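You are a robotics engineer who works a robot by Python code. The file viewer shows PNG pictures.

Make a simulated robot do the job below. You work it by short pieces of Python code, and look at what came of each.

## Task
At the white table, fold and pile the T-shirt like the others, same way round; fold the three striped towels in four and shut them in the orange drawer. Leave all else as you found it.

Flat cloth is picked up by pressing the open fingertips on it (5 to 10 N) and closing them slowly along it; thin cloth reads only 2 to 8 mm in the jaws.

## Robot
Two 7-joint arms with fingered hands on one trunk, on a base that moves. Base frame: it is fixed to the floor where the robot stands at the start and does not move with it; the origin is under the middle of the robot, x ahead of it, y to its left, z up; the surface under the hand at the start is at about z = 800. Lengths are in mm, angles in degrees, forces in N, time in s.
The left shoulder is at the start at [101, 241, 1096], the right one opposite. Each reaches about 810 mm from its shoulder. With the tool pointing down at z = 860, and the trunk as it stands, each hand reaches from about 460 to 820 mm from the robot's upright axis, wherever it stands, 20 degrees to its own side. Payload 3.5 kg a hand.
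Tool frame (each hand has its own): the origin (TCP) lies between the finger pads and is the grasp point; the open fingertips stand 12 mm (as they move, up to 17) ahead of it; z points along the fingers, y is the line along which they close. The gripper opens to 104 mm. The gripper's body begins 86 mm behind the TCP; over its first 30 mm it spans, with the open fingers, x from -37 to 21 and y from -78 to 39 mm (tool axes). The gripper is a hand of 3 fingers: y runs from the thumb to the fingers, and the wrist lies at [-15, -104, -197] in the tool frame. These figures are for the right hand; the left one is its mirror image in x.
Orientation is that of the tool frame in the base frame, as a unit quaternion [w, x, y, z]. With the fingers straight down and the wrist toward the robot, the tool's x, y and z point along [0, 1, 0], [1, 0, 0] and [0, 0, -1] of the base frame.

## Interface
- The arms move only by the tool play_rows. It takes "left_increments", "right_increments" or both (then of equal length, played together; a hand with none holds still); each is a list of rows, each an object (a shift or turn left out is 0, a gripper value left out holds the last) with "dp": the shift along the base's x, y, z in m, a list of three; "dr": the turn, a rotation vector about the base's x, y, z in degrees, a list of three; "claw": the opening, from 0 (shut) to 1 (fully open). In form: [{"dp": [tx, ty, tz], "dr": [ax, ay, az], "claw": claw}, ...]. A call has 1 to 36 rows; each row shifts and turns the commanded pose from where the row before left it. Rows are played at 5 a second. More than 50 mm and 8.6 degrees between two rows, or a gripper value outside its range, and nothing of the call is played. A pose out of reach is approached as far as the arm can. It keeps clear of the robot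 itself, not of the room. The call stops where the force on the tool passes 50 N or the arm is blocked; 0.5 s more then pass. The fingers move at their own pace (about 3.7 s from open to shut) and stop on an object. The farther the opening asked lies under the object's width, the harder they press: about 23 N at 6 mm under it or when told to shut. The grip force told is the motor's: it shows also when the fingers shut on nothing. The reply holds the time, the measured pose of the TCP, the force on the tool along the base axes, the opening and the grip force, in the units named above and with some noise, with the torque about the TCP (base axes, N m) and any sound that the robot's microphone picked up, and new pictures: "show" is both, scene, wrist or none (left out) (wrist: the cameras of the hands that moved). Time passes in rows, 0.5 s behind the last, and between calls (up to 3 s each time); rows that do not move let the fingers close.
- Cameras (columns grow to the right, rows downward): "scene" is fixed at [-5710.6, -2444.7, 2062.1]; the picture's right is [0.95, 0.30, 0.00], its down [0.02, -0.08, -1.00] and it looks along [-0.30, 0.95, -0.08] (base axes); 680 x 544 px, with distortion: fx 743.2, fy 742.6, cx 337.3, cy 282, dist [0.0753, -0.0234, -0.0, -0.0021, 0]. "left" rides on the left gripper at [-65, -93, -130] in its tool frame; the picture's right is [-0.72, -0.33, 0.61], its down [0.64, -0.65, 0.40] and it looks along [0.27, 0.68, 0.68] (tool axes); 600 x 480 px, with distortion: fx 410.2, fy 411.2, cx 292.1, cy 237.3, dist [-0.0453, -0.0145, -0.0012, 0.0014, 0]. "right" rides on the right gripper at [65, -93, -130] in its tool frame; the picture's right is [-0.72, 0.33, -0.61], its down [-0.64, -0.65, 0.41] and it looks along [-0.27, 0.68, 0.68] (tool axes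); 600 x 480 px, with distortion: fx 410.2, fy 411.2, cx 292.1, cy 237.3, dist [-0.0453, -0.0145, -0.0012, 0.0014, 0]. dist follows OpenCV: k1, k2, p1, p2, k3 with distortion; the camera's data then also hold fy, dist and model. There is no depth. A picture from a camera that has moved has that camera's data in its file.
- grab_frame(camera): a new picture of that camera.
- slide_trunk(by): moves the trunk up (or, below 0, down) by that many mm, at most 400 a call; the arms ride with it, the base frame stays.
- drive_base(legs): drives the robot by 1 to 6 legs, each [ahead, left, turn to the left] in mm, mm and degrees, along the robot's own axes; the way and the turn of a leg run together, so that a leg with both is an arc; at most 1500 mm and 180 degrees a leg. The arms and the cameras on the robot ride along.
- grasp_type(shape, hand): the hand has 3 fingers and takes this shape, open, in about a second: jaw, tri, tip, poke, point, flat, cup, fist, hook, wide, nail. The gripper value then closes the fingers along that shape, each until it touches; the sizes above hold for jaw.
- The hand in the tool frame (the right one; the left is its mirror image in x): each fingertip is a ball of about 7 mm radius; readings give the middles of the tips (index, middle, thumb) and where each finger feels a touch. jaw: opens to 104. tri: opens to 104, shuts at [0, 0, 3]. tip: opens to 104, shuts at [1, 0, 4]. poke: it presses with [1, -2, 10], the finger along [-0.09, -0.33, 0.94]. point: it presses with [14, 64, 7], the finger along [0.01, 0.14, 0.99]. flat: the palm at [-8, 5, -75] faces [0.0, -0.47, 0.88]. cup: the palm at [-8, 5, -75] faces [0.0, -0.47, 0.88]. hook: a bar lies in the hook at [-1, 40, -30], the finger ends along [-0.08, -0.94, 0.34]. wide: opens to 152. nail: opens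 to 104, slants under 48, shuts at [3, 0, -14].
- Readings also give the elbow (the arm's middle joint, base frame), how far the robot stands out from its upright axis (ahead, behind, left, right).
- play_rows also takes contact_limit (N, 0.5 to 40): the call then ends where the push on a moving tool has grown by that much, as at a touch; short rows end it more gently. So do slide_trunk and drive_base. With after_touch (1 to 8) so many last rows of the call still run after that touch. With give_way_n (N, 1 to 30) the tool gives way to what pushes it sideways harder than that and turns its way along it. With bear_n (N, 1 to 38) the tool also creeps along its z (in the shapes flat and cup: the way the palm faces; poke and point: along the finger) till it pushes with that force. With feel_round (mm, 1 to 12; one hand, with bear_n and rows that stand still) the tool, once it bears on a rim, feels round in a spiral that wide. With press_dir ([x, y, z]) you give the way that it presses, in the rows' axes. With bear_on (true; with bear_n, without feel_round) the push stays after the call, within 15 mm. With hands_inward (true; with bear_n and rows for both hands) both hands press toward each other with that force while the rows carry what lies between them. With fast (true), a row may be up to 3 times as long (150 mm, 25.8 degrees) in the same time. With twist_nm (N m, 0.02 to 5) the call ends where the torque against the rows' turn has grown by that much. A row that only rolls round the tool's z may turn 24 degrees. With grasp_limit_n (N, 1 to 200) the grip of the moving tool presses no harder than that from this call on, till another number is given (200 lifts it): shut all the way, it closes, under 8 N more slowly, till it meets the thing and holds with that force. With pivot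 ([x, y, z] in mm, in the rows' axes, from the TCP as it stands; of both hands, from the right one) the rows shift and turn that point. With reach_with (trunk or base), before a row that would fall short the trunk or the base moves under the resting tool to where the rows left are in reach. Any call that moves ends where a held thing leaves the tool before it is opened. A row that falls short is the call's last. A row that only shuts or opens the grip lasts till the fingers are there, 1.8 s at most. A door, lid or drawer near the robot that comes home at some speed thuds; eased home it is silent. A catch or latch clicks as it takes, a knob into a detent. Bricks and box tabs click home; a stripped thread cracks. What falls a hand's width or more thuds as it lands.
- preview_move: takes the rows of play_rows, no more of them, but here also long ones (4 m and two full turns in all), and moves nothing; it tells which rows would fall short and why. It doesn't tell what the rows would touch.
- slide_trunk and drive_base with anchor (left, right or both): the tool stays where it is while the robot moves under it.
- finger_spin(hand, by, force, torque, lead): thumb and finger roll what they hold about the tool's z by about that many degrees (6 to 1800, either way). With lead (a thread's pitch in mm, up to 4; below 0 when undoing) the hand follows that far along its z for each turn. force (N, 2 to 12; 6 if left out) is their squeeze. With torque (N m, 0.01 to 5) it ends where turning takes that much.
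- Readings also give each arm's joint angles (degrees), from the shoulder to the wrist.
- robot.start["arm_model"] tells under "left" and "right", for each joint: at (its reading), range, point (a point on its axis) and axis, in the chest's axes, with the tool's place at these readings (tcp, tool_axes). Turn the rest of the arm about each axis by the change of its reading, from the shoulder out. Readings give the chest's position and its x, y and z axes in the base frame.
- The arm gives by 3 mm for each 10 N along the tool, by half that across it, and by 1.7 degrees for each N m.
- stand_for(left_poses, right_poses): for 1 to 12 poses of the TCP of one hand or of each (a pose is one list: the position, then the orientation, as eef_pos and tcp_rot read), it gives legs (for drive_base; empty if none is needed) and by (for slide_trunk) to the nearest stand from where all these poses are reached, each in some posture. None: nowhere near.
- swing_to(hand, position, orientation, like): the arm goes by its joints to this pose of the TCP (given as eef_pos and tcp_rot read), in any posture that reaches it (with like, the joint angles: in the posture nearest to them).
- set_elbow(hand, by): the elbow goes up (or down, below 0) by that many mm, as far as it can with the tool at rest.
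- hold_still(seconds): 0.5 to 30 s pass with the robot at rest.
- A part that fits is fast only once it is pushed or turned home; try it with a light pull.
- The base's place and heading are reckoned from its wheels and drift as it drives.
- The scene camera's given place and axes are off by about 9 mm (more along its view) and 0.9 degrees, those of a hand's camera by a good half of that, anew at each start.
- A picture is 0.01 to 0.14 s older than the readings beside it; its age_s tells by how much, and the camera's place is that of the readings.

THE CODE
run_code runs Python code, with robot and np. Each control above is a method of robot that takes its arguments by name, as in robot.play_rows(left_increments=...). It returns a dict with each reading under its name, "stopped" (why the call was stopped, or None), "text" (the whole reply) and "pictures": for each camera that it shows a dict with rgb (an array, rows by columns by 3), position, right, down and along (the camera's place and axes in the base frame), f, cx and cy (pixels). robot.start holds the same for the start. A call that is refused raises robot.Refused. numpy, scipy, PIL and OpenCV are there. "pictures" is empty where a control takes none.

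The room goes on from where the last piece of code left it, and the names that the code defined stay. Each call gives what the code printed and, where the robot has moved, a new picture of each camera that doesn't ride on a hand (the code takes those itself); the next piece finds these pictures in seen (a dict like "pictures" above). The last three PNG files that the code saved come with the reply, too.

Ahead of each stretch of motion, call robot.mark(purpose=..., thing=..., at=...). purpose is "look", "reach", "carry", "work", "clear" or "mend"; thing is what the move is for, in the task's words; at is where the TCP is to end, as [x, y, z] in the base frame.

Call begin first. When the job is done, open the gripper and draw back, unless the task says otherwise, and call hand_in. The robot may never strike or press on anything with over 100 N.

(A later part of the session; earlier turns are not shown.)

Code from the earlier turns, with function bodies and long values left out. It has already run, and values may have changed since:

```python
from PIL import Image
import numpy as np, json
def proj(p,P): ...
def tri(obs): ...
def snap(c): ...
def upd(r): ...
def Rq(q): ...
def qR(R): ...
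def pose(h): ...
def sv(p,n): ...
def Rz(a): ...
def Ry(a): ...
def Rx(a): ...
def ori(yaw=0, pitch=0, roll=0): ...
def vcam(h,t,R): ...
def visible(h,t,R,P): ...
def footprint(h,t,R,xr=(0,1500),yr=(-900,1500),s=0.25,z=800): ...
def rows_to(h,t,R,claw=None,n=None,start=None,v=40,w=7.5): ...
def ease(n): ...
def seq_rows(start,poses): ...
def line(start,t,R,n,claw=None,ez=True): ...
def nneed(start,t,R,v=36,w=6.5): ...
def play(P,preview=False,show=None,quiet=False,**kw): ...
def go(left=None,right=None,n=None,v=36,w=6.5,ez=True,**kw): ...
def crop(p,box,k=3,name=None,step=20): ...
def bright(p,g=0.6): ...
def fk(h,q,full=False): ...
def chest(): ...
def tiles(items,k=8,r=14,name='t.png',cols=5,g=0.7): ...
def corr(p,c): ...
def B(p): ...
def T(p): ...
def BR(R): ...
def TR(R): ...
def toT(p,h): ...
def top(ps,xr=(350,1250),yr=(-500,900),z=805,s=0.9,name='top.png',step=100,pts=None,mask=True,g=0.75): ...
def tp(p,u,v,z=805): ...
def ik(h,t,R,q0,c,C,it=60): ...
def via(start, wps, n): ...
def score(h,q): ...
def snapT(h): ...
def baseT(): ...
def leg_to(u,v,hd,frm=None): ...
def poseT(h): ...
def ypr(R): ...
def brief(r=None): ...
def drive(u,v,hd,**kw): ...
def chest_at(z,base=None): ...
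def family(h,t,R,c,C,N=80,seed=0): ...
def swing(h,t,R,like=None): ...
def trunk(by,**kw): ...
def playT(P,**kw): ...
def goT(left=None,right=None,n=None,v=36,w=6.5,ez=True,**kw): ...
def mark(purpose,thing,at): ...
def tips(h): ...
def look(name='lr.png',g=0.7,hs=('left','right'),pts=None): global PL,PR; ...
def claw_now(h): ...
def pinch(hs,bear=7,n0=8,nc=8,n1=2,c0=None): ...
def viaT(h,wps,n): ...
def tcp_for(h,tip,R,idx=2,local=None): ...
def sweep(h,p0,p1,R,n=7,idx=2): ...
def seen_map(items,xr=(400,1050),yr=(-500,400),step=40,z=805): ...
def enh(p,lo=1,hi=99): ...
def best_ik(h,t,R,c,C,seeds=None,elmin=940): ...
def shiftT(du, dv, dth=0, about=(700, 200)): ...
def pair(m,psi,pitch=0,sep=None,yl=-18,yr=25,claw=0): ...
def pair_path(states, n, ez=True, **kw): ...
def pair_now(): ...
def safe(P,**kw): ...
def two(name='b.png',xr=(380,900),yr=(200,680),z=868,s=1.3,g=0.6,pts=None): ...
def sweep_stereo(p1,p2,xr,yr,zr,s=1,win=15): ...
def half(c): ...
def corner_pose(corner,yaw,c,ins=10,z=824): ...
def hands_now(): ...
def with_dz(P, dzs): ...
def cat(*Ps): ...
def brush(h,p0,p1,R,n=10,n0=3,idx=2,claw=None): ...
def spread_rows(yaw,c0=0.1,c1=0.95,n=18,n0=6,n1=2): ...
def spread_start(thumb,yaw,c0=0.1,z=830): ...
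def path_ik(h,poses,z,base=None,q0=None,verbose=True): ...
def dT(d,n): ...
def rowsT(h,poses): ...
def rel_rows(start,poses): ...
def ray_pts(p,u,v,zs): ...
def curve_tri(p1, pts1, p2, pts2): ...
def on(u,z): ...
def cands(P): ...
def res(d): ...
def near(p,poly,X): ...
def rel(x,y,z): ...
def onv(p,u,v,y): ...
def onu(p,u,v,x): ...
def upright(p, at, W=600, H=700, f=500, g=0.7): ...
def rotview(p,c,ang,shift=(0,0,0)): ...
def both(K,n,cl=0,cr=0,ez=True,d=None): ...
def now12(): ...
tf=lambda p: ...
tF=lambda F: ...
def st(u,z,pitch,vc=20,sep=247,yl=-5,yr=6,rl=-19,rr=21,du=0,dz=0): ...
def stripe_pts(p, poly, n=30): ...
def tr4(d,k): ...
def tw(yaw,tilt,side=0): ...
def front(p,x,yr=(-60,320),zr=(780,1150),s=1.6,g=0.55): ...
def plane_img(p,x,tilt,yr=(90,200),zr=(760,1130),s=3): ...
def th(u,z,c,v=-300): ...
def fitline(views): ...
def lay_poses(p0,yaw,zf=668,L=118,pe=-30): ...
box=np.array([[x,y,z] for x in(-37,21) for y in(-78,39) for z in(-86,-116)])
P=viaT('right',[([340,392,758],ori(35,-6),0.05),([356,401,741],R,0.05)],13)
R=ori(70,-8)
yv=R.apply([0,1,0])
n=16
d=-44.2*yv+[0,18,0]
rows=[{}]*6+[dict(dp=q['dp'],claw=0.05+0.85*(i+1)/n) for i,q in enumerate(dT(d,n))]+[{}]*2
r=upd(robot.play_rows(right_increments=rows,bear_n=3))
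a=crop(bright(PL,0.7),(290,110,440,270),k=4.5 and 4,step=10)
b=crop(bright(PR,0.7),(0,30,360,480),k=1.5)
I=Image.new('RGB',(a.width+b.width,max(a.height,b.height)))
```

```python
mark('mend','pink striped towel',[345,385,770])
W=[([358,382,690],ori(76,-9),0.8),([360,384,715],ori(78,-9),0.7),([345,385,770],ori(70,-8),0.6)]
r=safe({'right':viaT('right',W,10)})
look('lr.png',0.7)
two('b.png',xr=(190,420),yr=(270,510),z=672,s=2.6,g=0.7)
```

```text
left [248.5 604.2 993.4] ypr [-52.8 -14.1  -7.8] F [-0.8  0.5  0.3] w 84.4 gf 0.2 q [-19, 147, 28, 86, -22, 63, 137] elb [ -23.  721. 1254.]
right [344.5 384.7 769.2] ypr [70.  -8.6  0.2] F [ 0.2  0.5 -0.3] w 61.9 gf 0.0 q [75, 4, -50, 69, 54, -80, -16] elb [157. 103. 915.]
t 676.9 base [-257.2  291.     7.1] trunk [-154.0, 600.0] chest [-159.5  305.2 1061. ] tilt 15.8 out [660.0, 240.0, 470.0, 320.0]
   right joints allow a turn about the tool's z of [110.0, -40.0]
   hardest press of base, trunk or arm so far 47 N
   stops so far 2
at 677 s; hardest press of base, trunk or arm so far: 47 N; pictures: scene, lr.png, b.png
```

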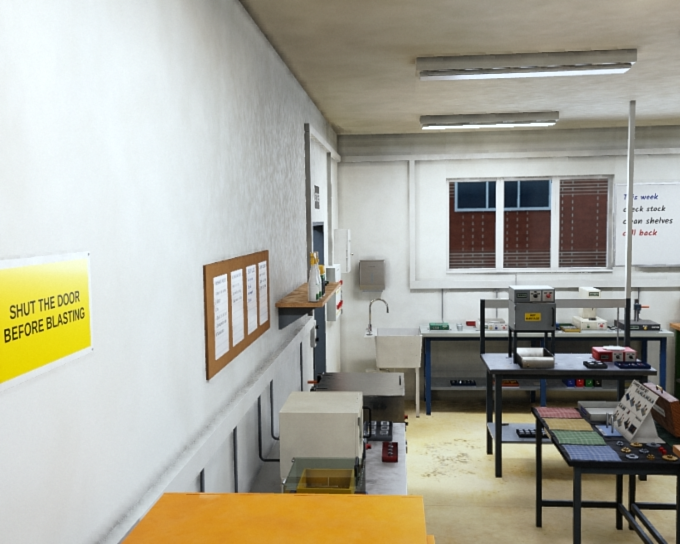

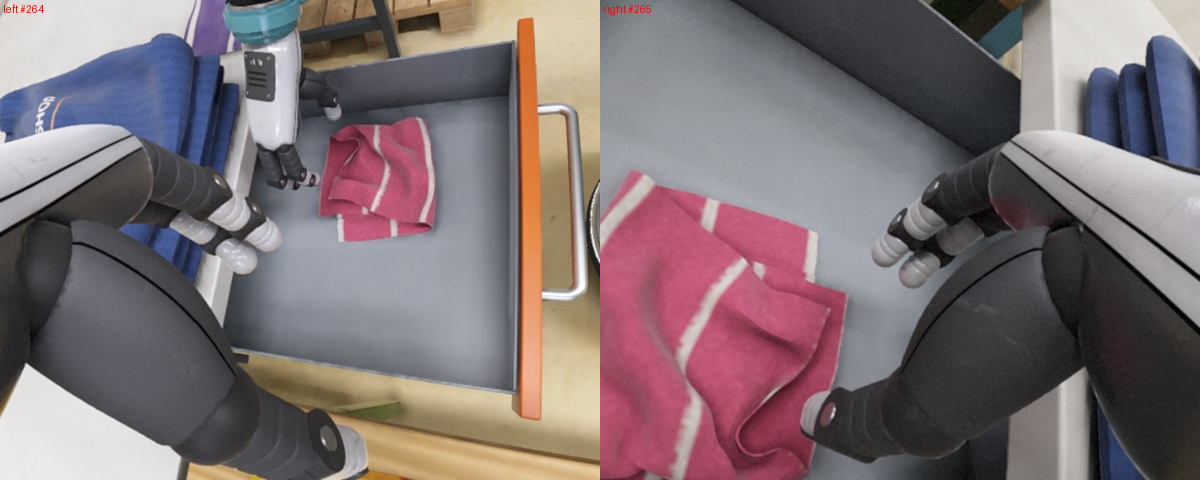

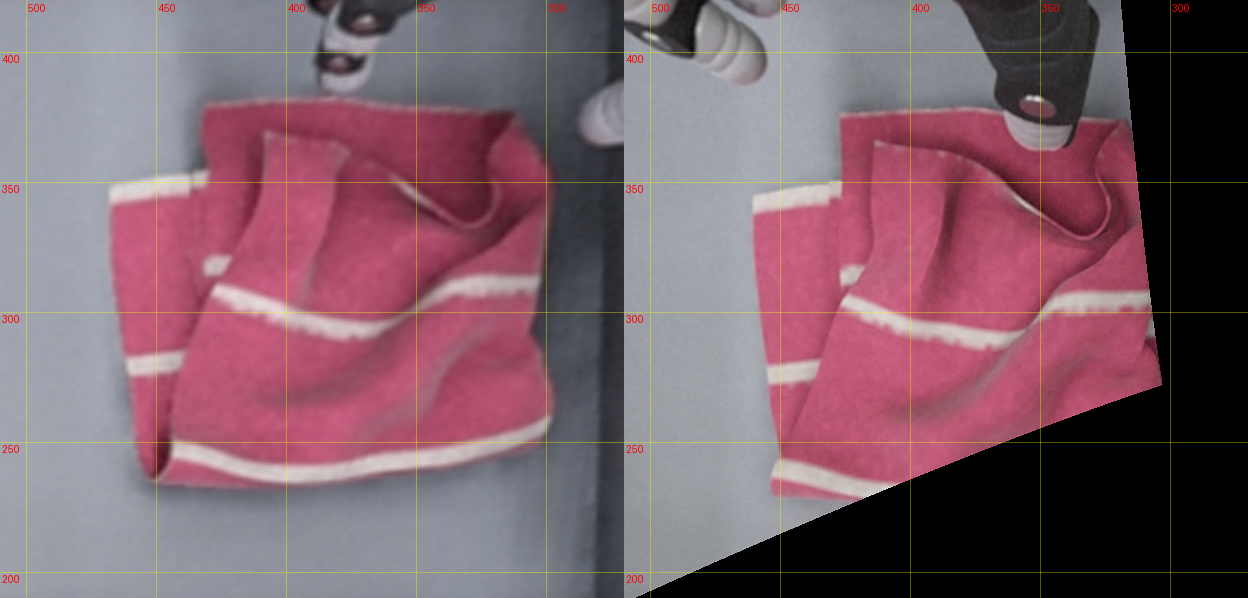

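```python
mark('mend','pink striped towel',[371,425,678])
R=ori(88,-12)
P=viaT('right',[([362,390,725],ori(82,-11),0.15),([371,393,684],R,0.15)],10)
path_ik('right',[P[-1][:2],([371,425,677],R)],1061)
r=safe({'right':P});print(tips('right'))
look('lr.png',0.7,pts=[[365,408,665],[382,408,665]])
```

```text
[371. 393. 684.] [ 88. -12.   0.] err 0 [ 82. -13. -52.  20.  64. -68. -58.] [150. 189. 959.]
[371 425 677] [ 88. -12.   0.] err 19 [ 82. -15. -56.  19.  65. -64. -56.] [140. 224. 984.]
left [248.6 604.2 993.2] ypr [-52.9 -14.1  -7.8] F [-0.3  1.1  0.6] w 84.4 gf 0.0 q [-19, 147, 28, 86, -22, 63, 137] elb [ -23.  721. 1253.]
right [371.3 393.  684. ] ypr [ 87.9 -11.5   0.1] F [-0.4  0.4  0.5] w 14.7 gf 0.0 q [83, -10, -60, 23, 72, -66, -56] elb [154. 181. 956.]
t 679.3 base [-257.2  291.     7.1] trunk [-154.0, 600.0] chest [-159.1  305.2 1060.2] tilt 15.8 out [690.0, 240.0, 470.0, 300.0]
   right joints allow a turn about the tool's z of [110.0, 0.0]
   hardest press of base, trunk or arm so far 47 N
   stops so far 2
[[365.4 406.3 677.1]
 [383.4 405.1 677.4]
 [370.8 376.4 684. ]]
at 679 s; hardest press of base, trunk or arm so far: 47 N; pictures: scene, lr.png
```

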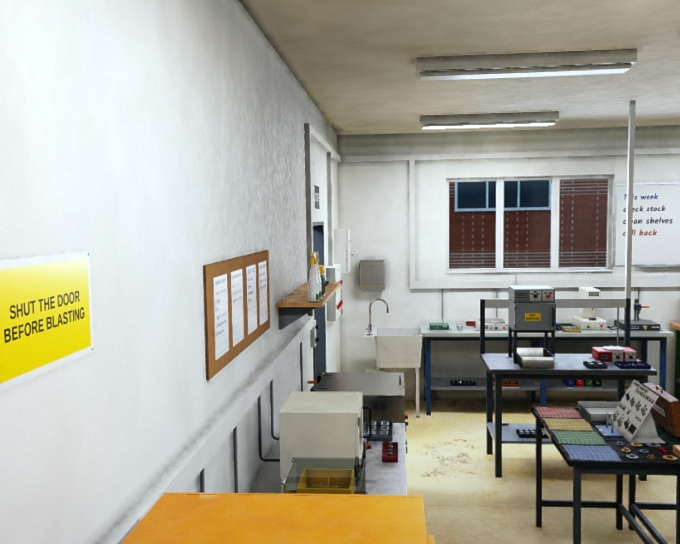

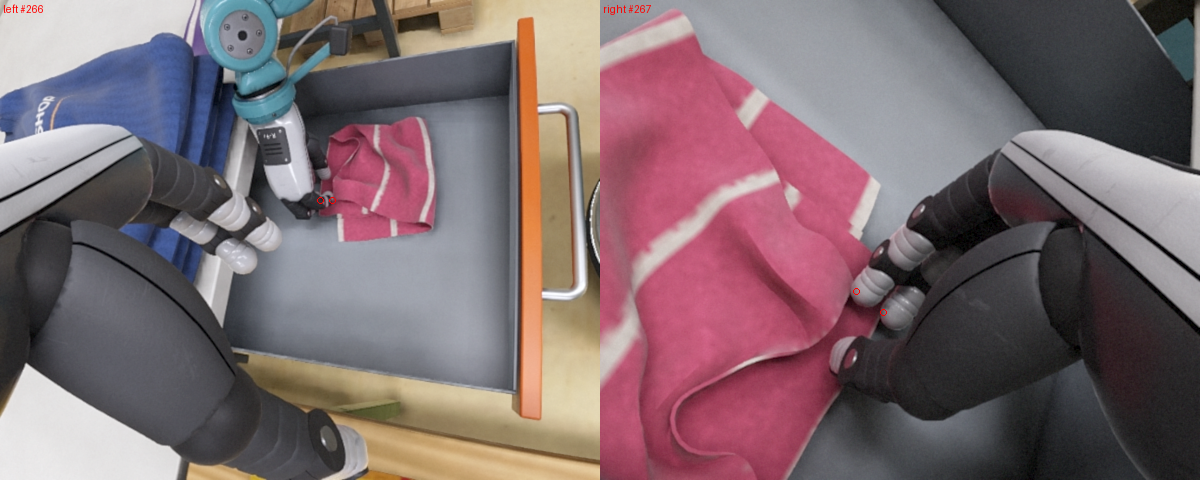

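```python
R=ori(88,-12)
path_ik('right',[([371,393,684],R),([371,425,677],R)],1005)
r=trunk(-55,anchor='right')
r=robot.preview_move(right_increments=dT([0,32,-8],4));print(r['text'][:300])
```

```text
[371 393 684] [ 88. -12.   0.] err 0 [ 86.  -1. -62.  50.  70. -75. -39.] [187. 132. 893.]
[371 425 677] [ 88. -12.   0.] err 0 [ 88.  -8. -62.  38.  70. -72. -43.] [179. 172. 904.]
left [248.1 604.3 938.6] ypr [-53.  -14.3  -8.2] F [-0.3  1.   0. ] w 84.4 gf 0.0 q [-9, 147, 24, 92, -19, 61, 136] elb [ -18.  723. 1211.]
right [371.1 392.8 684.1] ypr [ 87.8 -11.5   0. ] F [-0.5  0.2  0. ] w 14.7 gf 0.1 q [86, 1, -62, 53, 70, -75, -38] elb [191. 127. 888.]
t 681.0 base [-257.3  291.     7.1] trunk [-99.0, 655.0] chest [-135.2  308.3 1005.5] tilt 19.9 out [700.0, 240.0, 470.0, 300.0]
   hardest press of base, trunk or arm so far 47 N
   stops so far 2
every row is in reach
right fingertips at the last pose, as now bent (base frame): [[268.0, 494.0, 669.0], [284.0, 497.0, 669.0], [279.0, 467.0, 676.0]]
at 681 s; hardest press of base, trunk or arm so far: 47 N; pictures: scene
```

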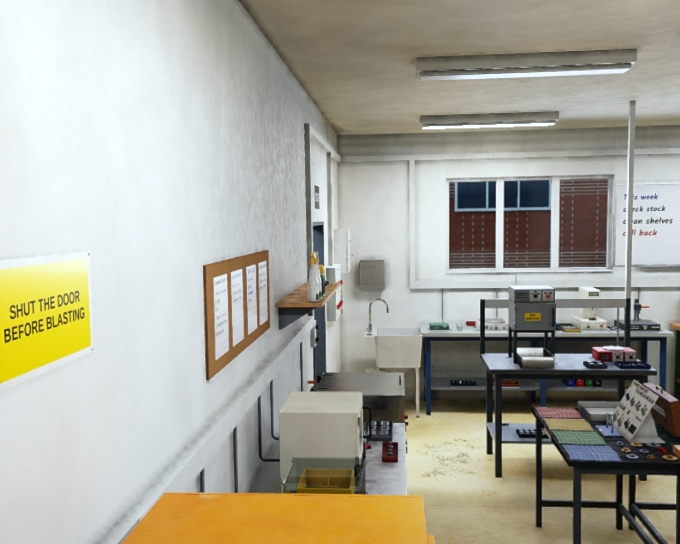

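```python
rows=[{}]*7+dT([-1,32,0],10)
r=upd(robot.play_rows(right_increments=rows,bear_n=3));brief(r);print(tips('right'))
t,R=poseT('right')
r=playT({'right':viaT('right',[(t+[0,0,25],R,0.15),([335,410,745],ori(60,-6),0.5)],8)})
look('lr.png',0.7)
two('b.png',xr=(190,420),yr=(270,510),z=672,s=2.6,g=0.7)
```

```text
left [248.  604.2 938.7] ypr [-52.9 -14.   -7.7] F [-0.4  0.8  0.4] w 84.4 gf 0.0 q [-9, 146, 23, 93, -20, 60, 136] elb [ -20.  724. 1211.]
right [370.6 422.9 677.6] ypr [ 87.8 -11.4   0. ] F [-0.8 -1.1  4.9] w 15.8 gf 0.0 q [87, -6, -61, 43, 69, -73, -41] elb [184. 162. 897.]
t 684.9 base [-257.2  291.     7.1] trunk [-99.0, 655.0] chest [-135.6  308.1 1005.5] tilt 19.9 out [700.0, 240.0, 470.0, 300.0]
   right joints allow a turn about the tool's z of [110.0, -10.0]
   hardest press of base, trunk or arm so far 47 N
   stops so far 2
[[365.  436.8 670.6]
 [382.6 437.7 670.8]
 [370.1 406.4 677.6]]
left [248.3 604.3 938.6] ypr [-52.9 -14.1  -7.8] F [-0.5  0.6  0.7] w 84.4 gf 0.1 q [-9, 146, 23, 93, -20, 60, 136] elb [ -20.  724. 1211.]
right [335.1 409.6 743.1] ypr [59.8 -5.9 -0.1] F [ 0.2  0.2 -0.2] w 50.4 gf 0.1 q [88, 11, -69, 83, 60, -73, 13] elb [200.  76. 899.]
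t 686.9 base [-257.2  291.     7.1] trunk [-100.0, 654.0] chest [-135.4  308.2 1005.7] tilt 19.9 out [660.0, 240.0, 470.0, 340.0]
   right joints allow a turn about the tool's z of [110.0, -60.0]
   hardest press of base, trunk or arm so far 47 N
   stops so far 2
at 687 s; hardest press of base, trunk or arm so far: 47 N; pictures: scene, lr.png, b.png
```

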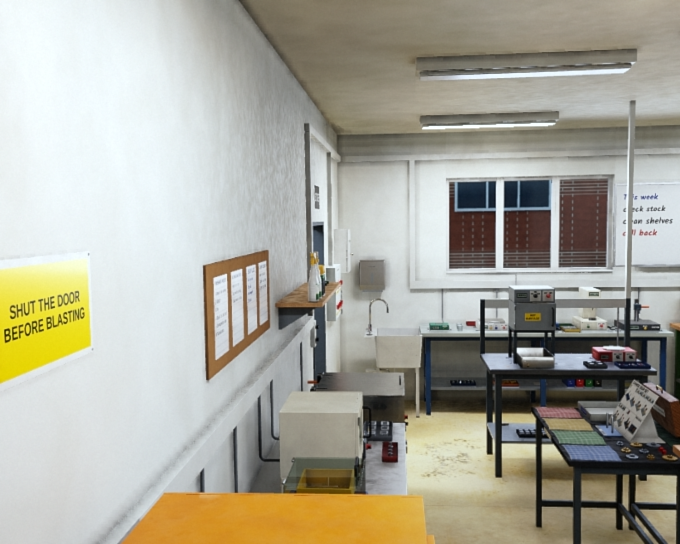

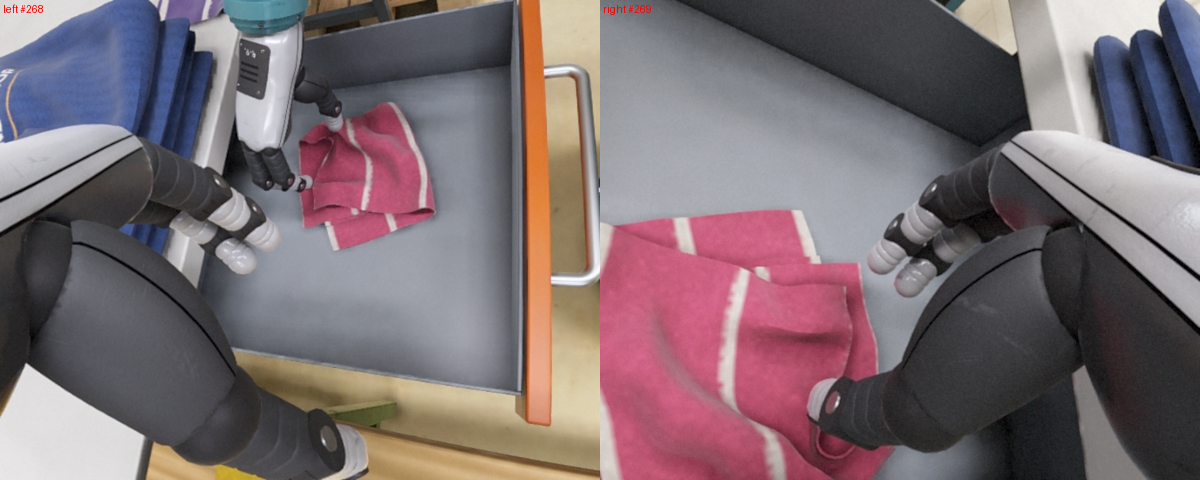

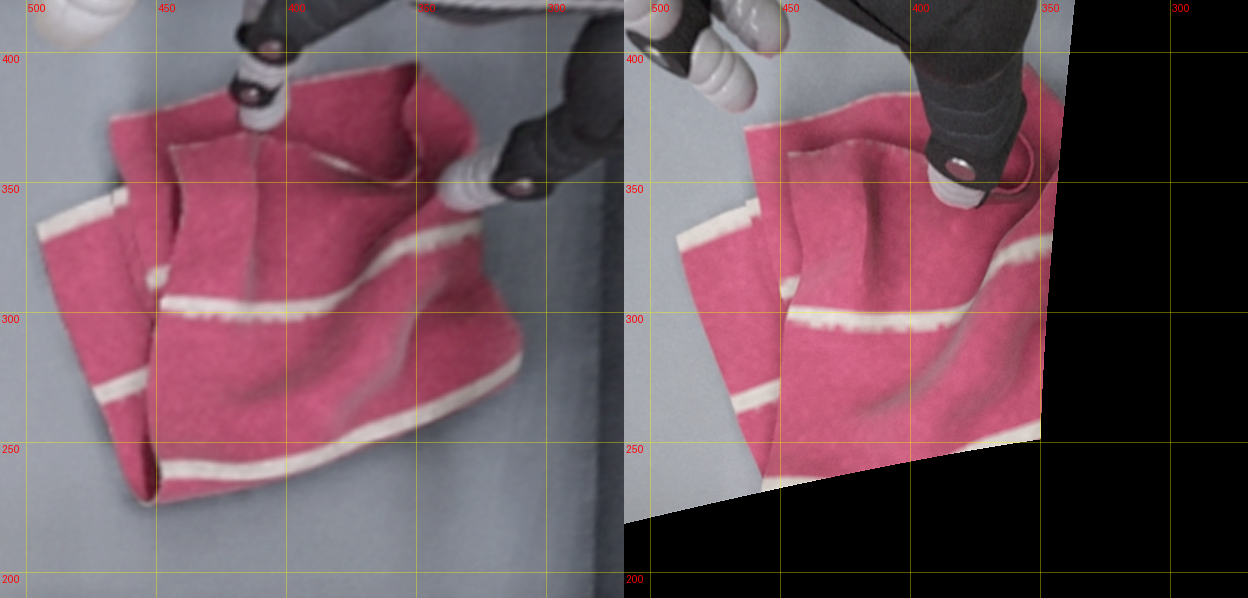

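```python
for nm,l,r_ in (('L1',(334,250),(201,209)),('L3',(302,227),(260,263)),('L4',(315,208),(245,286)),('L2',(327,222),(220,256))):
    print(nm,tri([(PL,*l),(PR,*r_)]))
R=ori(-60,0)
Pl=viaT('left',[([300,520,830],ori(-58,-6),0.45),([343,462,700],R,0.45)],14)
path_ik('left',[p[:2] for p in Pl[1::2]]+[([343,462,676],R)],1005)
Pr=viaT('right',[([310,380,800],ori(55,-6),0.6),([270,215,900],ori(45,-8),0.7)],14)
path_ik('right',[p[:2] for p in Pr[1::3]],1005)
pts=np.array([[328,492,665],[372,465,665],[230,455,665],[285,310,665],[395,350,665]])
for pos,o in (([270,215,900],(45,-8)),([280,260,880],(55,-15)),([300,270,880],(65,-10))):
    print(pos,o,visible('right',pos,ori(*o),pts),np.round(proj(vcam('right',pos,ori(*o)),pts)).T.tolist())
```

```text
L1 (array([333.3, 494.2, 666. ]), [array([1.4, 0.2]), array([2.4, 0.3])])
L3 (array([376.8, 466.2, 666.5]), [array([1.2, 0.3]), array([2.2, 0.4])])
L4 (array([359.8, 445.8, 675.7]), [array([0.5, 0.1]), array([0.9, 0.1])])
L2 (array([343.8, 462.7, 673. ]), [array([0.6, 0.1]), array([1. , 0.1])])
[259. 586. 918.] [-54. -12.  -6.] err 0 [-15. 144.  30.  94. -26.  56. 140.] [  -9.  731. 1194.]
[274. 561. 888.] [-55. -10.  -4.] err 0 [-21. 144.  34.  97. -30.  49. 142.] [   9.  732. 1178.]
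[292. 533. 850.] [-57.  -7.  -1.] err 0 [-29. 144.  40.  98. -38.  41. 145.] [  33.  733. 1154.]
[309. 507. 807.] [-58.  -5.  -0.] err 0 [-40. 144.  47.  97. -49.  36. 150.] [  58.  734. 1115.]
[323. 487. 764.] [-59.  -3.  -0.] err 0 [-52. 144.  57.  94. -60.  35. 154.] [  79.  734. 1066.]
[335. 472. 727.] [-60.  -1.  -0.] err 4 [-63. 144.  64.  91. -69.  35. 156.] [  88.  734. 1023.]
[343. 462. 700.] [-60.  -0.   0.] err 19 [-63. 144.  59.  92. -67.  26. 154.] [  88.  735. 1020.]
[343 462 676] [-60.  -0.   0.] err 29 [-63. 144.  55.  93. -67.  20. 153.] [  87.  736. 1018.]
[325. 399. 766.] [58. -6. -0.] err 0 [ 89.  13. -68.  88.  60. -76.  17.] [199.  65. 908.]
[305. 370. 812.] [54. -6.  0.] err 0 [ 92.  18. -65.  98.  62. -83.  26.] [203.  39. 926.]
[288. 318. 854.] [51. -7.  0.] err 0 [ 95.  25. -60. 108.  68. -90.  31.] [199.  -2. 943.]
[276. 259. 882.] [47. -8.  0.] err 0 [ 96.  34. -55. 115.  74. -95.  33.] [186. -48. 955.]
[270. 215. 900.] [45. -8. -0.] err 0 [ 96.  41. -51. 119.  79. -97.  32.] [171. -81. 964.]
[270, 215, 900] (45, -8) [ True  True  True  True  True] [[156.0, 92.0], [197.0, 119.0], [60.0, 110.0], [138.0, 254.0], [233.0, 213.0]]
[280, 260, 880] (55, -15) [ True  True  True  True  True] [[219.0, 105.0], [257.0, 138.0], [118.0, 114.0], [169.0, 275.0], [277.0, 243.0]]
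[300, 270, 880] (65, -10) [ True  True  True  True  True] [[219.0, 143.0], [252.0, 179.0], [117.0, 136.0], [140.0, 301.0], [258.0, 285.0]]
at 687 s; hardest press of base, trunk or arm so far: 47 N; pictures: none, as the robot has not moved
```

```python
def tcp_tip(p,R,c,idx):
    o={0:[5.5,half(c),4],1:[-11,half(c),4],2:[0,-half(c),3]}[idx];return np.array(p,float)-R.apply(o)
R=ori(117,0,-8)
c0=0.33
t0=tcp_tip([357,436,682],R,c0,2);print(t0,[(t0+R.apply(o)).round(1) for o in([5.5,half(c0),4],[-11,half(c0),4],[0,-half(c0),3])])
print('wrist',(t0+R.apply([-15,-104,-197])).round(),(R.apply(box)+t0-[0,0,8]).round().max(0))
t1=t0+R.apply([0,14,0])-[0,0,9]
path_ik('right',[([340,430,735],ori(85,-3,-4)),(t0+[0,0,20],R),(t0,R),(t1,R)],1005)
```

```text
[345.4 457.8 685. ] [array([329.9, 477.5, 680.2]), array([344.4, 485. , 682.5]), array([357., 436., 682.])]
wrist [381. 359. 882.] [403. 504. 797.]
[340 430 735] [85. -3. -4.] err 0 [ 89.   7. -69.  72.  73. -66. -21.] [197.  94. 903.]
[345. 458. 705.] [117.  -0.  -8.] err 0 [ 89.  -5. -66.  43.  90. -71. -74.] [186. 159. 909.]
[345. 458. 685.] [117.  -0.  -8.] err 0 [ 88.  -7. -67.  40.  90. -70. -77.] [181. 165. 902.]
[339. 470. 676.] [117.  -0.  -8.] err 0 [ 87.  -9. -67.  37.  90. -69. -78.] [176. 177. 901.]
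at 687 s; hardest press of base, trunk or arm so far: 47 N; pictures: none, as the robot has not moved
```

```python
mark('mend','pink striped towel',[340,470,677])
t0=tcp_tip([358,435,682],R,0.35,2)
P=viaT('right',[([342,440,728],ori(95,-3,-5),0.35),(t0,R,0.35)],11)
r=safe({'right':P});print(tips('right'))
tp=tips('right');look('lr.png',0.7,pts=[[*q[:2],666] for q in tp])
```

```text
left [248.4 604.2 938.7] ypr [-52.9 -14.   -7.7] F [-0.4  0.5  0.4] w 84.4 gf 0.0 q [-9, 146, 23, 93, -20, 60, 136] elb [ -20.  724. 1211.]
right [345.8 458.2 684.6] ypr [117.   -0.4  -7.9] F [-0.1  0.3 -0.2] w 36.5 gf 0.1 q [90, -5, -71, 42, 94, -68, -75] elb [189. 160. 905.]
t 689.7 base [-257.2  291.     7.1] trunk [-100.0, 654.0] chest [-135.1  308.2 1005.1] tilt 19.9 out [700.0, 240.0, 470.0, 300.0]
   right joints allow a turn about the tool's z of [160.0, -10.0]
   hardest press of base, trunk or arm so far 47 N
   stops so far 2
[[330.  478.6 680.4]
 [345.  485.3 682. ]
 [358.5 435.5 682. ]]
at 690 s; hardest press of base, trunk or arm so far: 47 N; pictures: scene, lr.png
```

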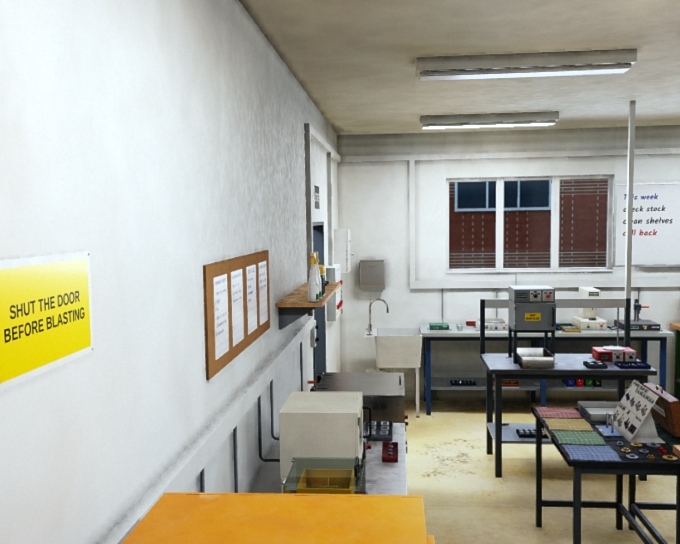

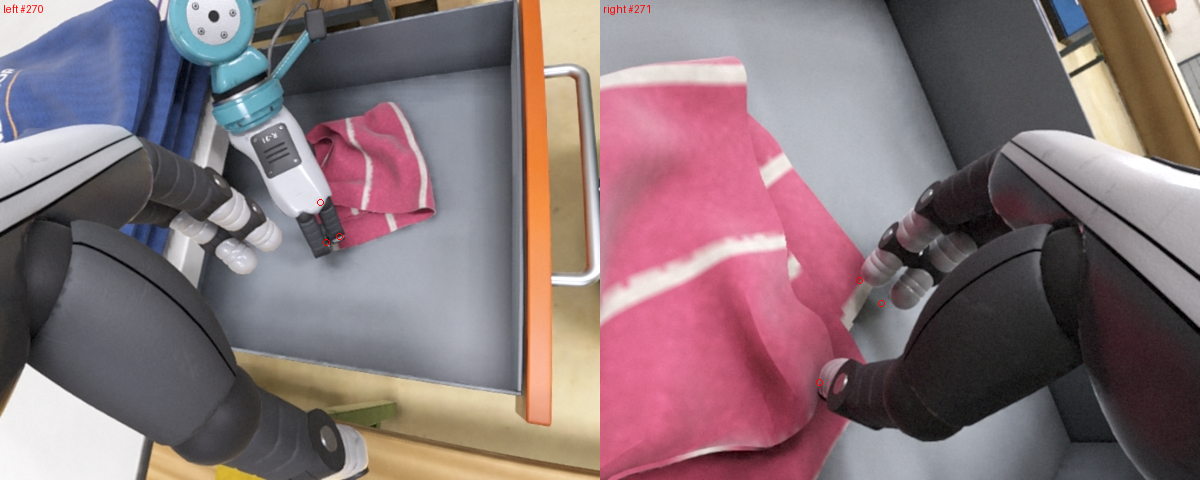

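```python
R=ori(120,0,-8);t0=tcp_tip([358,435,678],R,0.35,2)
r=playT({'right':line(poseT('right'),t0,R,1,0.35)},quiet=True)
n=8;yv=R.apply([0,1,0])
rows=[{}]*6+[dict(dp=q['dp'],claw=0.35-0.26*(i+1)/n) for i,q in enumerate(dT(13.5*yv,n))]+[{}]*2
r=upd(robot.play_rows(right_increments=rows,bear_n=4));brief(r);print(tips('right'))
look('lr0.png',0.7)
t,R=poseT('right')
r=playT({'right':line((t,R),t+[0,0,14],R,2,0.09)+via((t+[0,0,14],R),[(t+[-2,-6,35],R,0.3),([320,420,745],ori(60,-2),0.6)],11)})
look('lr.png',0.7)
two('b.png',xr=(190,420),yr=(290,530),z=670,s=2.6,g=0.7)
```

```text
STOPPED stopped in row 16 (right hand): the held thing left the tool; the commanded pose is now the measured one
left [248.1 604.2 938.6] ypr [-52.9 -14.   -7.7] F [-0.4  0.1  0.6] w 84.4 gf 0.1 q [-9, 146, 23, 93, -20, 60, 136] elb [ -20.  724. 1211.]
right [338.7 468.9 675.1] ypr [120.3   0.1  -8.2] F [ 0.  -0.4  3.4] w 7.3 gf 0.0 q [89, -8, -70, 37, 95, -69, -81] elb [182. 177. 904.]
t 694.0 base [-257.2  291.     7.1] trunk [-99.0, 655.0] chest [-135.3  308.1 1005.2] tilt 19.9 out [700.0, 240.0, 470.0, 300.0]
   left_mean force [-0.45, 0.26, 0.69]
   right_mean force [-0.02, -0.45, 0.01]
   right_touch [[9.2, 11.4, 12.2], None, None]
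   right joints allow a turn about the tool's z of [160.0, 0.0]
   hardest press of base, trunk or arm so far 47 N
   stops so far 2
   stopped in row 16 (right hand) the held thing left the tool; the commanded pose is now the measured one
[[329.6 475.9 670. ]
 [343.2 484.4 672.8]
 [345.1 459.5 672.5]]
left [248.2 604.4 938.6] ypr [-52.9 -14.1  -7.8] F [-0.7  0.7  0.6] w 84.4 gf 0.0 q [-9, 146, 23, 93, -20, 60, 136] elb [ -20.  724. 1212.]
right [319.5 419.5 743.9] ypr [59.8 -2.1  0.1] F [-0.4  0.3  0.3] w 60.9 gf 0.0 q [102, 15, -89, 89, 68, -56, 26] elb [214.  57. 957.]
t 697.5 base [-257.2  291.     7.1] trunk [-99.0, 655.0] chest [-135.6  308.3 1005.9] tilt 19.8 out [650.0, 240.0, 470.0, 350.0]
   right joints allow a turn about the tool's z of [120.0, -70.0]
   hardest press of base, trunk or arm so far 47 N
   stops so far 2
at 697 s; hardest press of base, trunk or arm so far: 47 N; pictures: scene, lr0.png, lr.png, b.png
```

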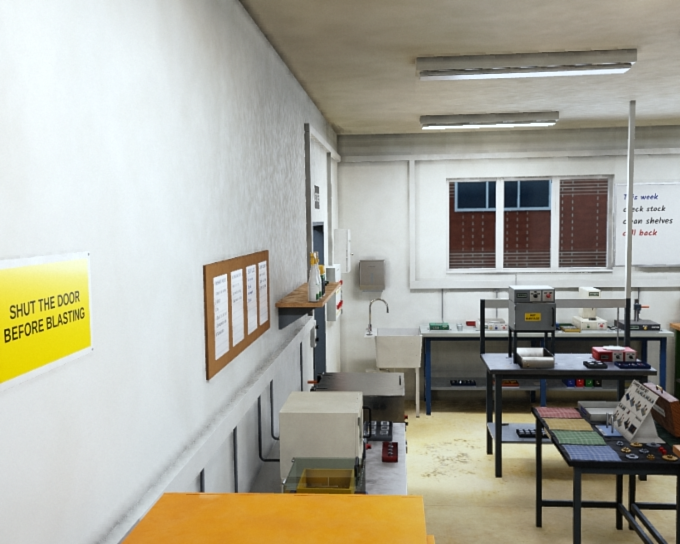

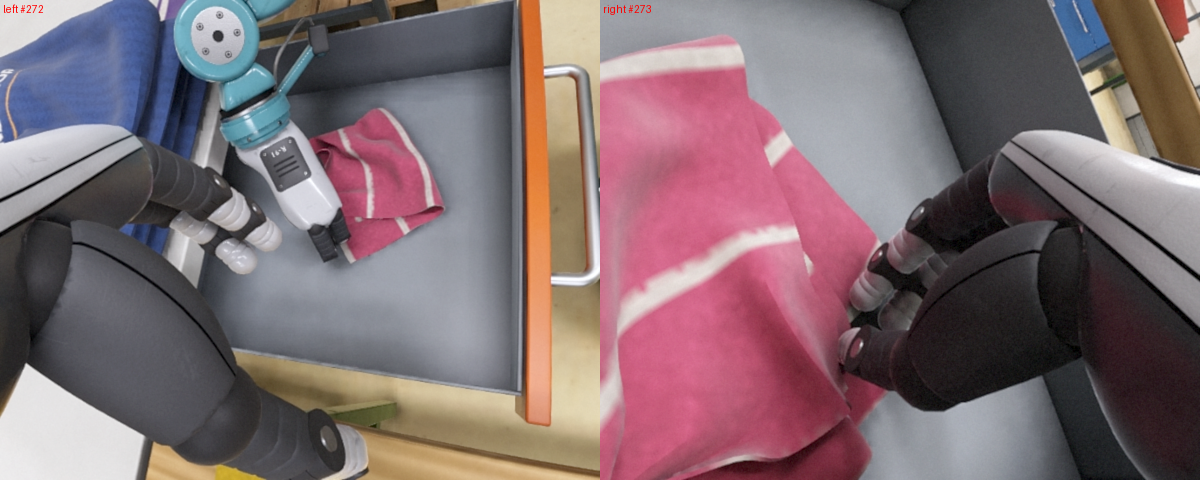

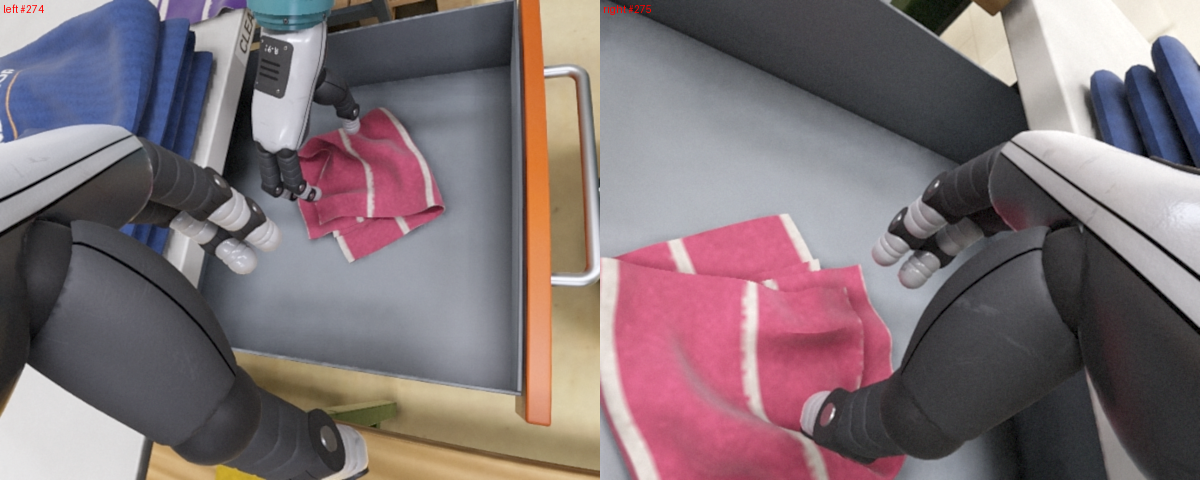

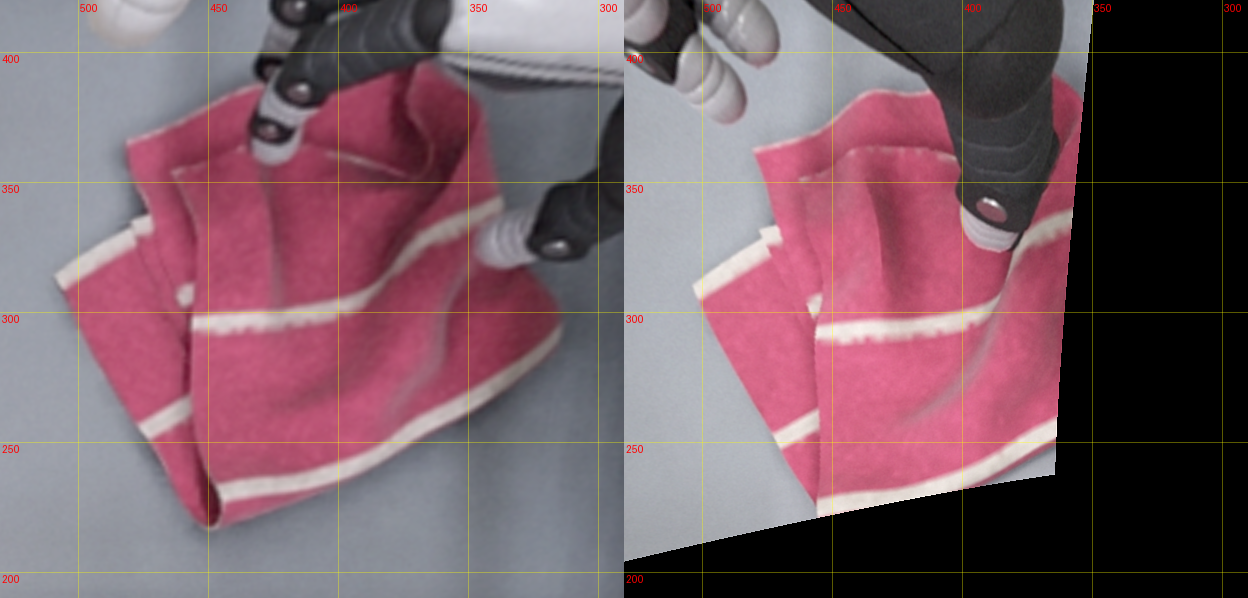

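```python
mark('mend','pink striped towel',[268,381,678])
R=ori(30,0)
P=viaT('right',[([285,392,735],ori(42,0),0.38),([267,381,712],R,0.38)],8)
path_ik('right',[P[-1][:2],([267,381,676],R),([215,430,830],ori(0,0))],1005)
r=safe({'right':P});tp=tips('right');print(tp)
look('lr.png',0.7,pts=[[*q[:2],666] for q in tp])
two('b.png',xr=(190,420),yr=(290,530),z=672,s=2.6,g=0.7,pts=[q[:2] for q in tp])
```

```text
[267. 381. 712.] [30. -0.  0.] err 0 [ 96.  18. -94. 110.  40. -75.  76.] [204.  37. 932.]
[267 381 676] [30. -0.  0.] err 0 [ 93.  18. -97. 108.  35. -72.  76.] [199.  39. 912.]
[215 430 830] [ 0. -0.  0.] err 0 [ 106.   -4.  -82.  105.   53. -112.  105.] [201. 153. 985.]
left [248.3 604.3 938.6] ypr [-52.9 -14.1  -7.8] F [-0.4  0.5  0.6] w 84.4 gf 0.0 q [-9, 146, 23, 93, -20, 60, 136] elb [ -20.  724. 1211.]
right [268.3 381.2 712.1] ypr [30.4  0.2  0.2] F [ 0.3  0.  -0.1] w 39.7 gf 0.3 q [96, 19, -93, 111, 39, -76, 75] elb [206.  36. 926.]
t 699.3 base [-257.2  291.     7.1] trunk [-99.0, 655.0] chest [-135.1  308.3 1005.2] tilt 19.9 out [600.0, 240.0, 470.0, 370.0]
   right joints allow a turn about the tool's z of [120.0, -180.0]
   hardest press of base, trunk or arm so far 47 N
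   stops so far 2
[[288.4 399.9 708. ]
 [297.7 385.3 709.8]
 [245.4 366.6 708.3]]
at 699 s; hardest press of base, trunk or arm so far: 47 N; pictures: scene, lr.png, b.png
```

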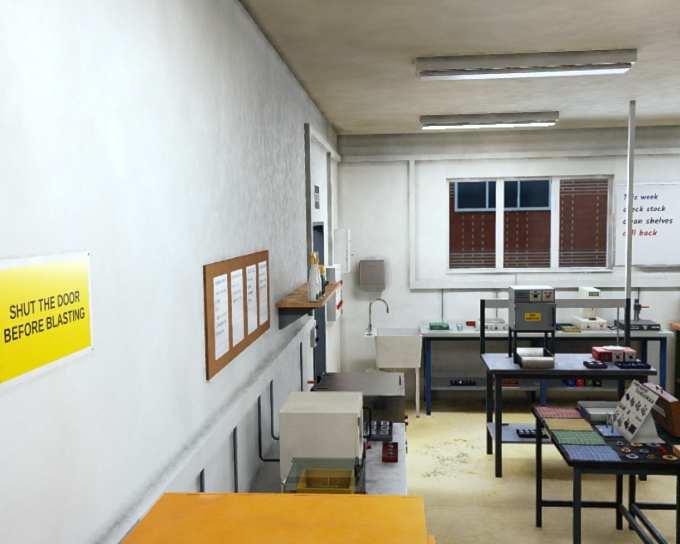

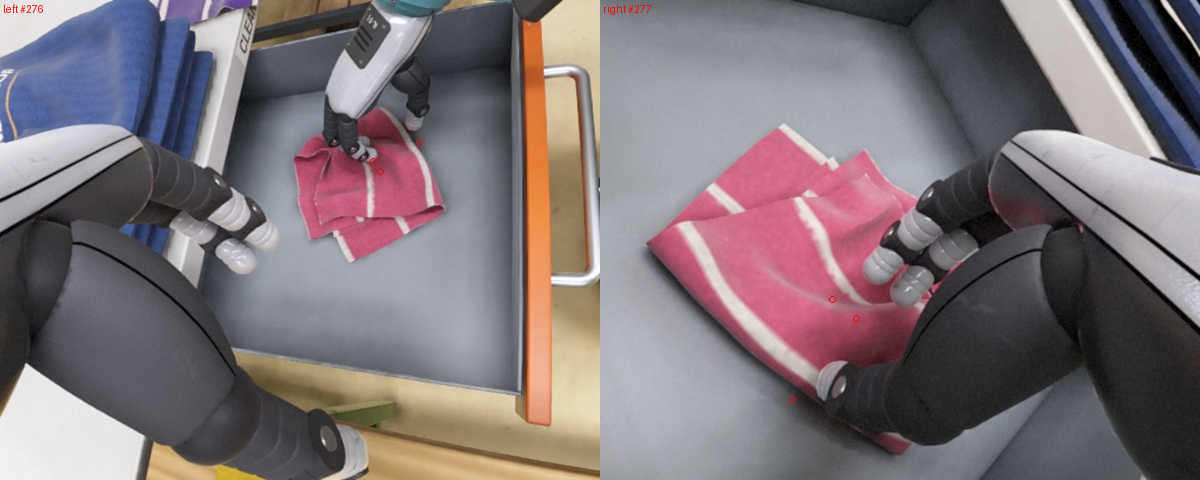

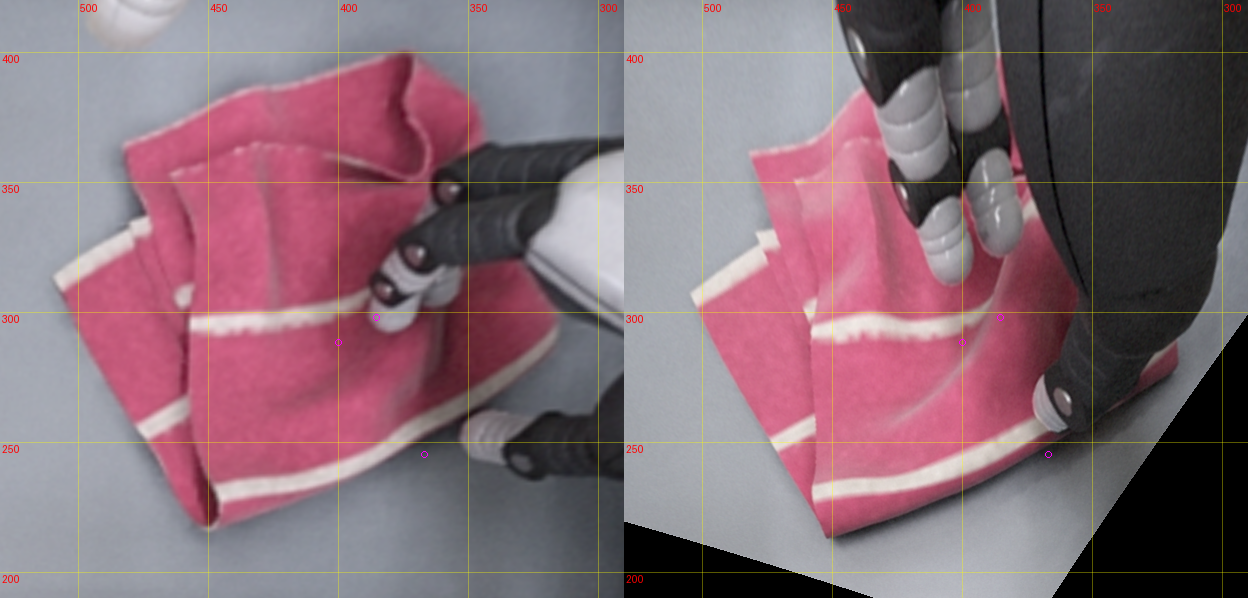

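```python
R=ori(27,4);c=0.33
t0=tcp_tip([234,376,680],R,c,2)
r=safe({'right':viaT('right',[(t0+[0,0,16],R,c),(t0,R,c)],5)});print(tips('right'))
look('lr0.png',0.7)
r=pinch(['right'],bear=6,n0=7,nc=10,n1=3);print(tips('right'))
look('lr.png',0.7)
```

```text
left [248.4 604.3 938.4] ypr [-52.9 -14.1  -7.8] F [-0.8  0.3  0.8] w 84.4 gf 0.0 q [-9, 146, 23, 93, -20, 60, 136] elb [ -20.  724. 1211.]
right [255.  387.  683.8] ypr [26.6  3.7 -0.3] F [ 0.  -0.3  0.4] w 32.8 gf 0.0 q [91, 17, -96, 113, 29, -80, 82] elb [199.  47. 900.]
t 700.7 base [-257.2  291.     7.1] trunk [-99.0, 655.0] chest [-135.   308.2 1005.2] tilt 19.9 out [600.0, 240.0, 470.0, 360.0]
   right joints allow a turn about the tool's z of [110.0, -60.0]
   hardest press of base, trunk or arm so far 47 N
   stops so far 2
[[274.9 403.4 680.8]
 [281.8 387.6 681.7]
 [232.8 375.9 678.7]]
left [248.  604.2 938.7] ypr [-52.9 -14.   -7.7] F [-0.5  0.4  0.6] w 84.4 gf 0.0 q [-9, 146, 23, 93, -20, 60, 136] elb [ -20.  724. 1211.]
right [256.7 387.9 674.5] ypr [26.8  4.1 -0.2] F [-0.2 -0.4  5.9] w 10.1 gf 22.6 q [90, 17, -96, 112, 27, -78, 82] elb [197.  46. 894.]
t 706.1 base [-257.3  291.     7.1] trunk [-99.0, 655.0] chest [-135.5  308.1 1005.2] tilt 19.9 out [600.0, 240.0, 470.0, 360.0]
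   left_mean force [-0.62, 0.36, 0.62]
   right_mean force [-0.14, -0.18, 4.8]
   right joints allow a turn about the tool's z of [110.0, -60.0]
   hardest press of base, trunk or arm so far 47 N
   stops so far 2
[[263.2 398.3 671.9]
 [271.9 383.5 672.4]
 [251.7 387.3 674.6]]
at 706 s; hardest press of base, trunk or arm so far: 47 N; pictures: scene, lr0.png, lr.png
```

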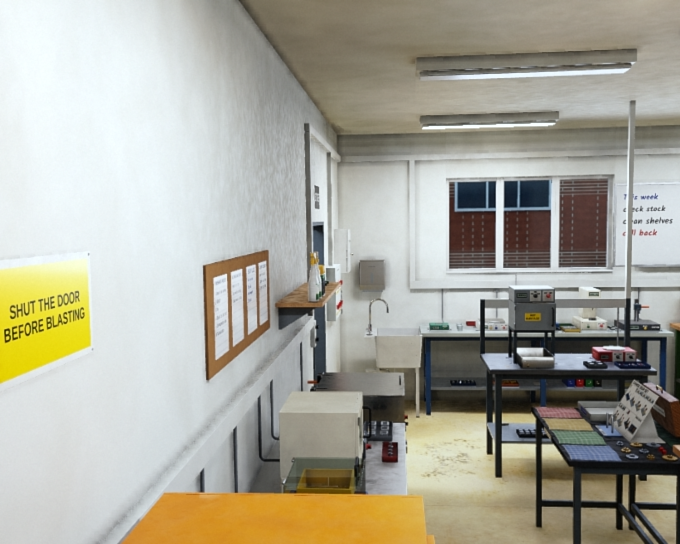

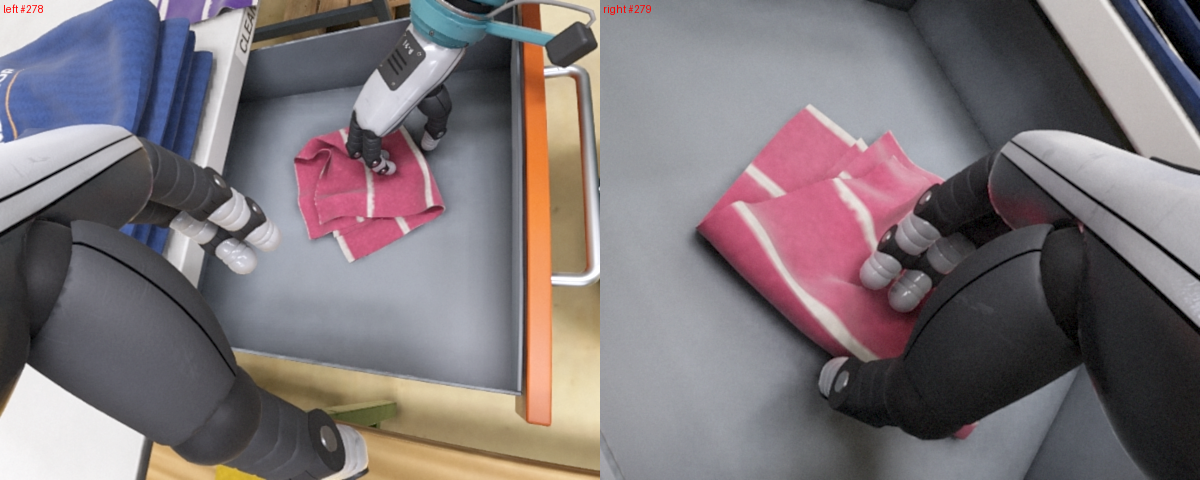

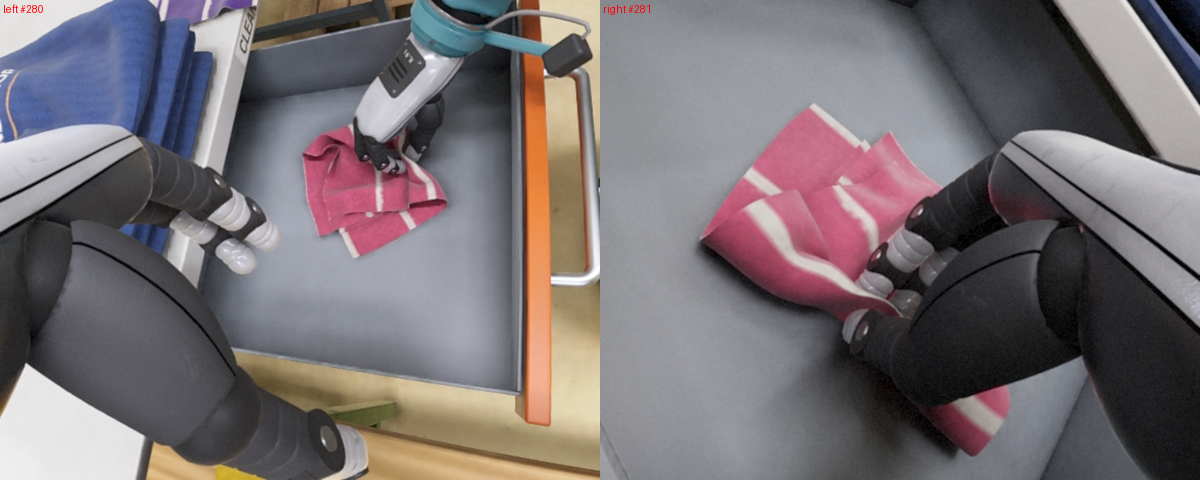

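```python
mark('mend','pink striped towel',[230,415,825])
P=viaT('right',[([262,393,730],ori(24,4),0),([250,405,790],ori(12,5),0),([230,415,825],ori(0,6),0)],16)
r=safe({'right':P});upd(robot.hold_still(seconds=0.6))
look('lr.png',0.7)
a=crop(bright(PL,0.7),(340,30,540,250),k=3);b=crop(bright(PR,0.7),(20,150,400,480),k=2)
I=Image.new('RGB',(a.width+b.width,max(a.height,b.height)));I.paste(a,(0,0));I.paste(b,(a.width,0));I.save('c.png')
```

```text
left [248.4 604.4 938.4] ypr [-52.9 -14.1  -7.8] F [-0.5  0.6  0.6] w 84.4 gf 0.1 q [-9, 146, 23, 93, -20, 60, 136] elb [ -20.  724. 1211.]
right [229.  414.6 821.7] ypr [-0.1  5.5 -0.1] F [ 0.2  0.2 -0.3] w 9.7 gf 23.3 q [110, 0, -89, 110, 52, -109, 110] elb [ 209.  140. 1002.]
t 709.8 base [-257.2  291.     7.1] trunk [-99.0, 655.0] chest [-135.2  308.3 1005.6] tilt 19.9 out [600.0, 240.0, 470.0, 290.0]
   right joints allow a turn about the tool's z of [80.0, -240.0]
   hardest press of base, trunk or arm so far 47 N
   stops so far 2
at 711 s; hardest press of base, trunk or arm so far: 47 N; pictures: scene, lr.png, c.png
```

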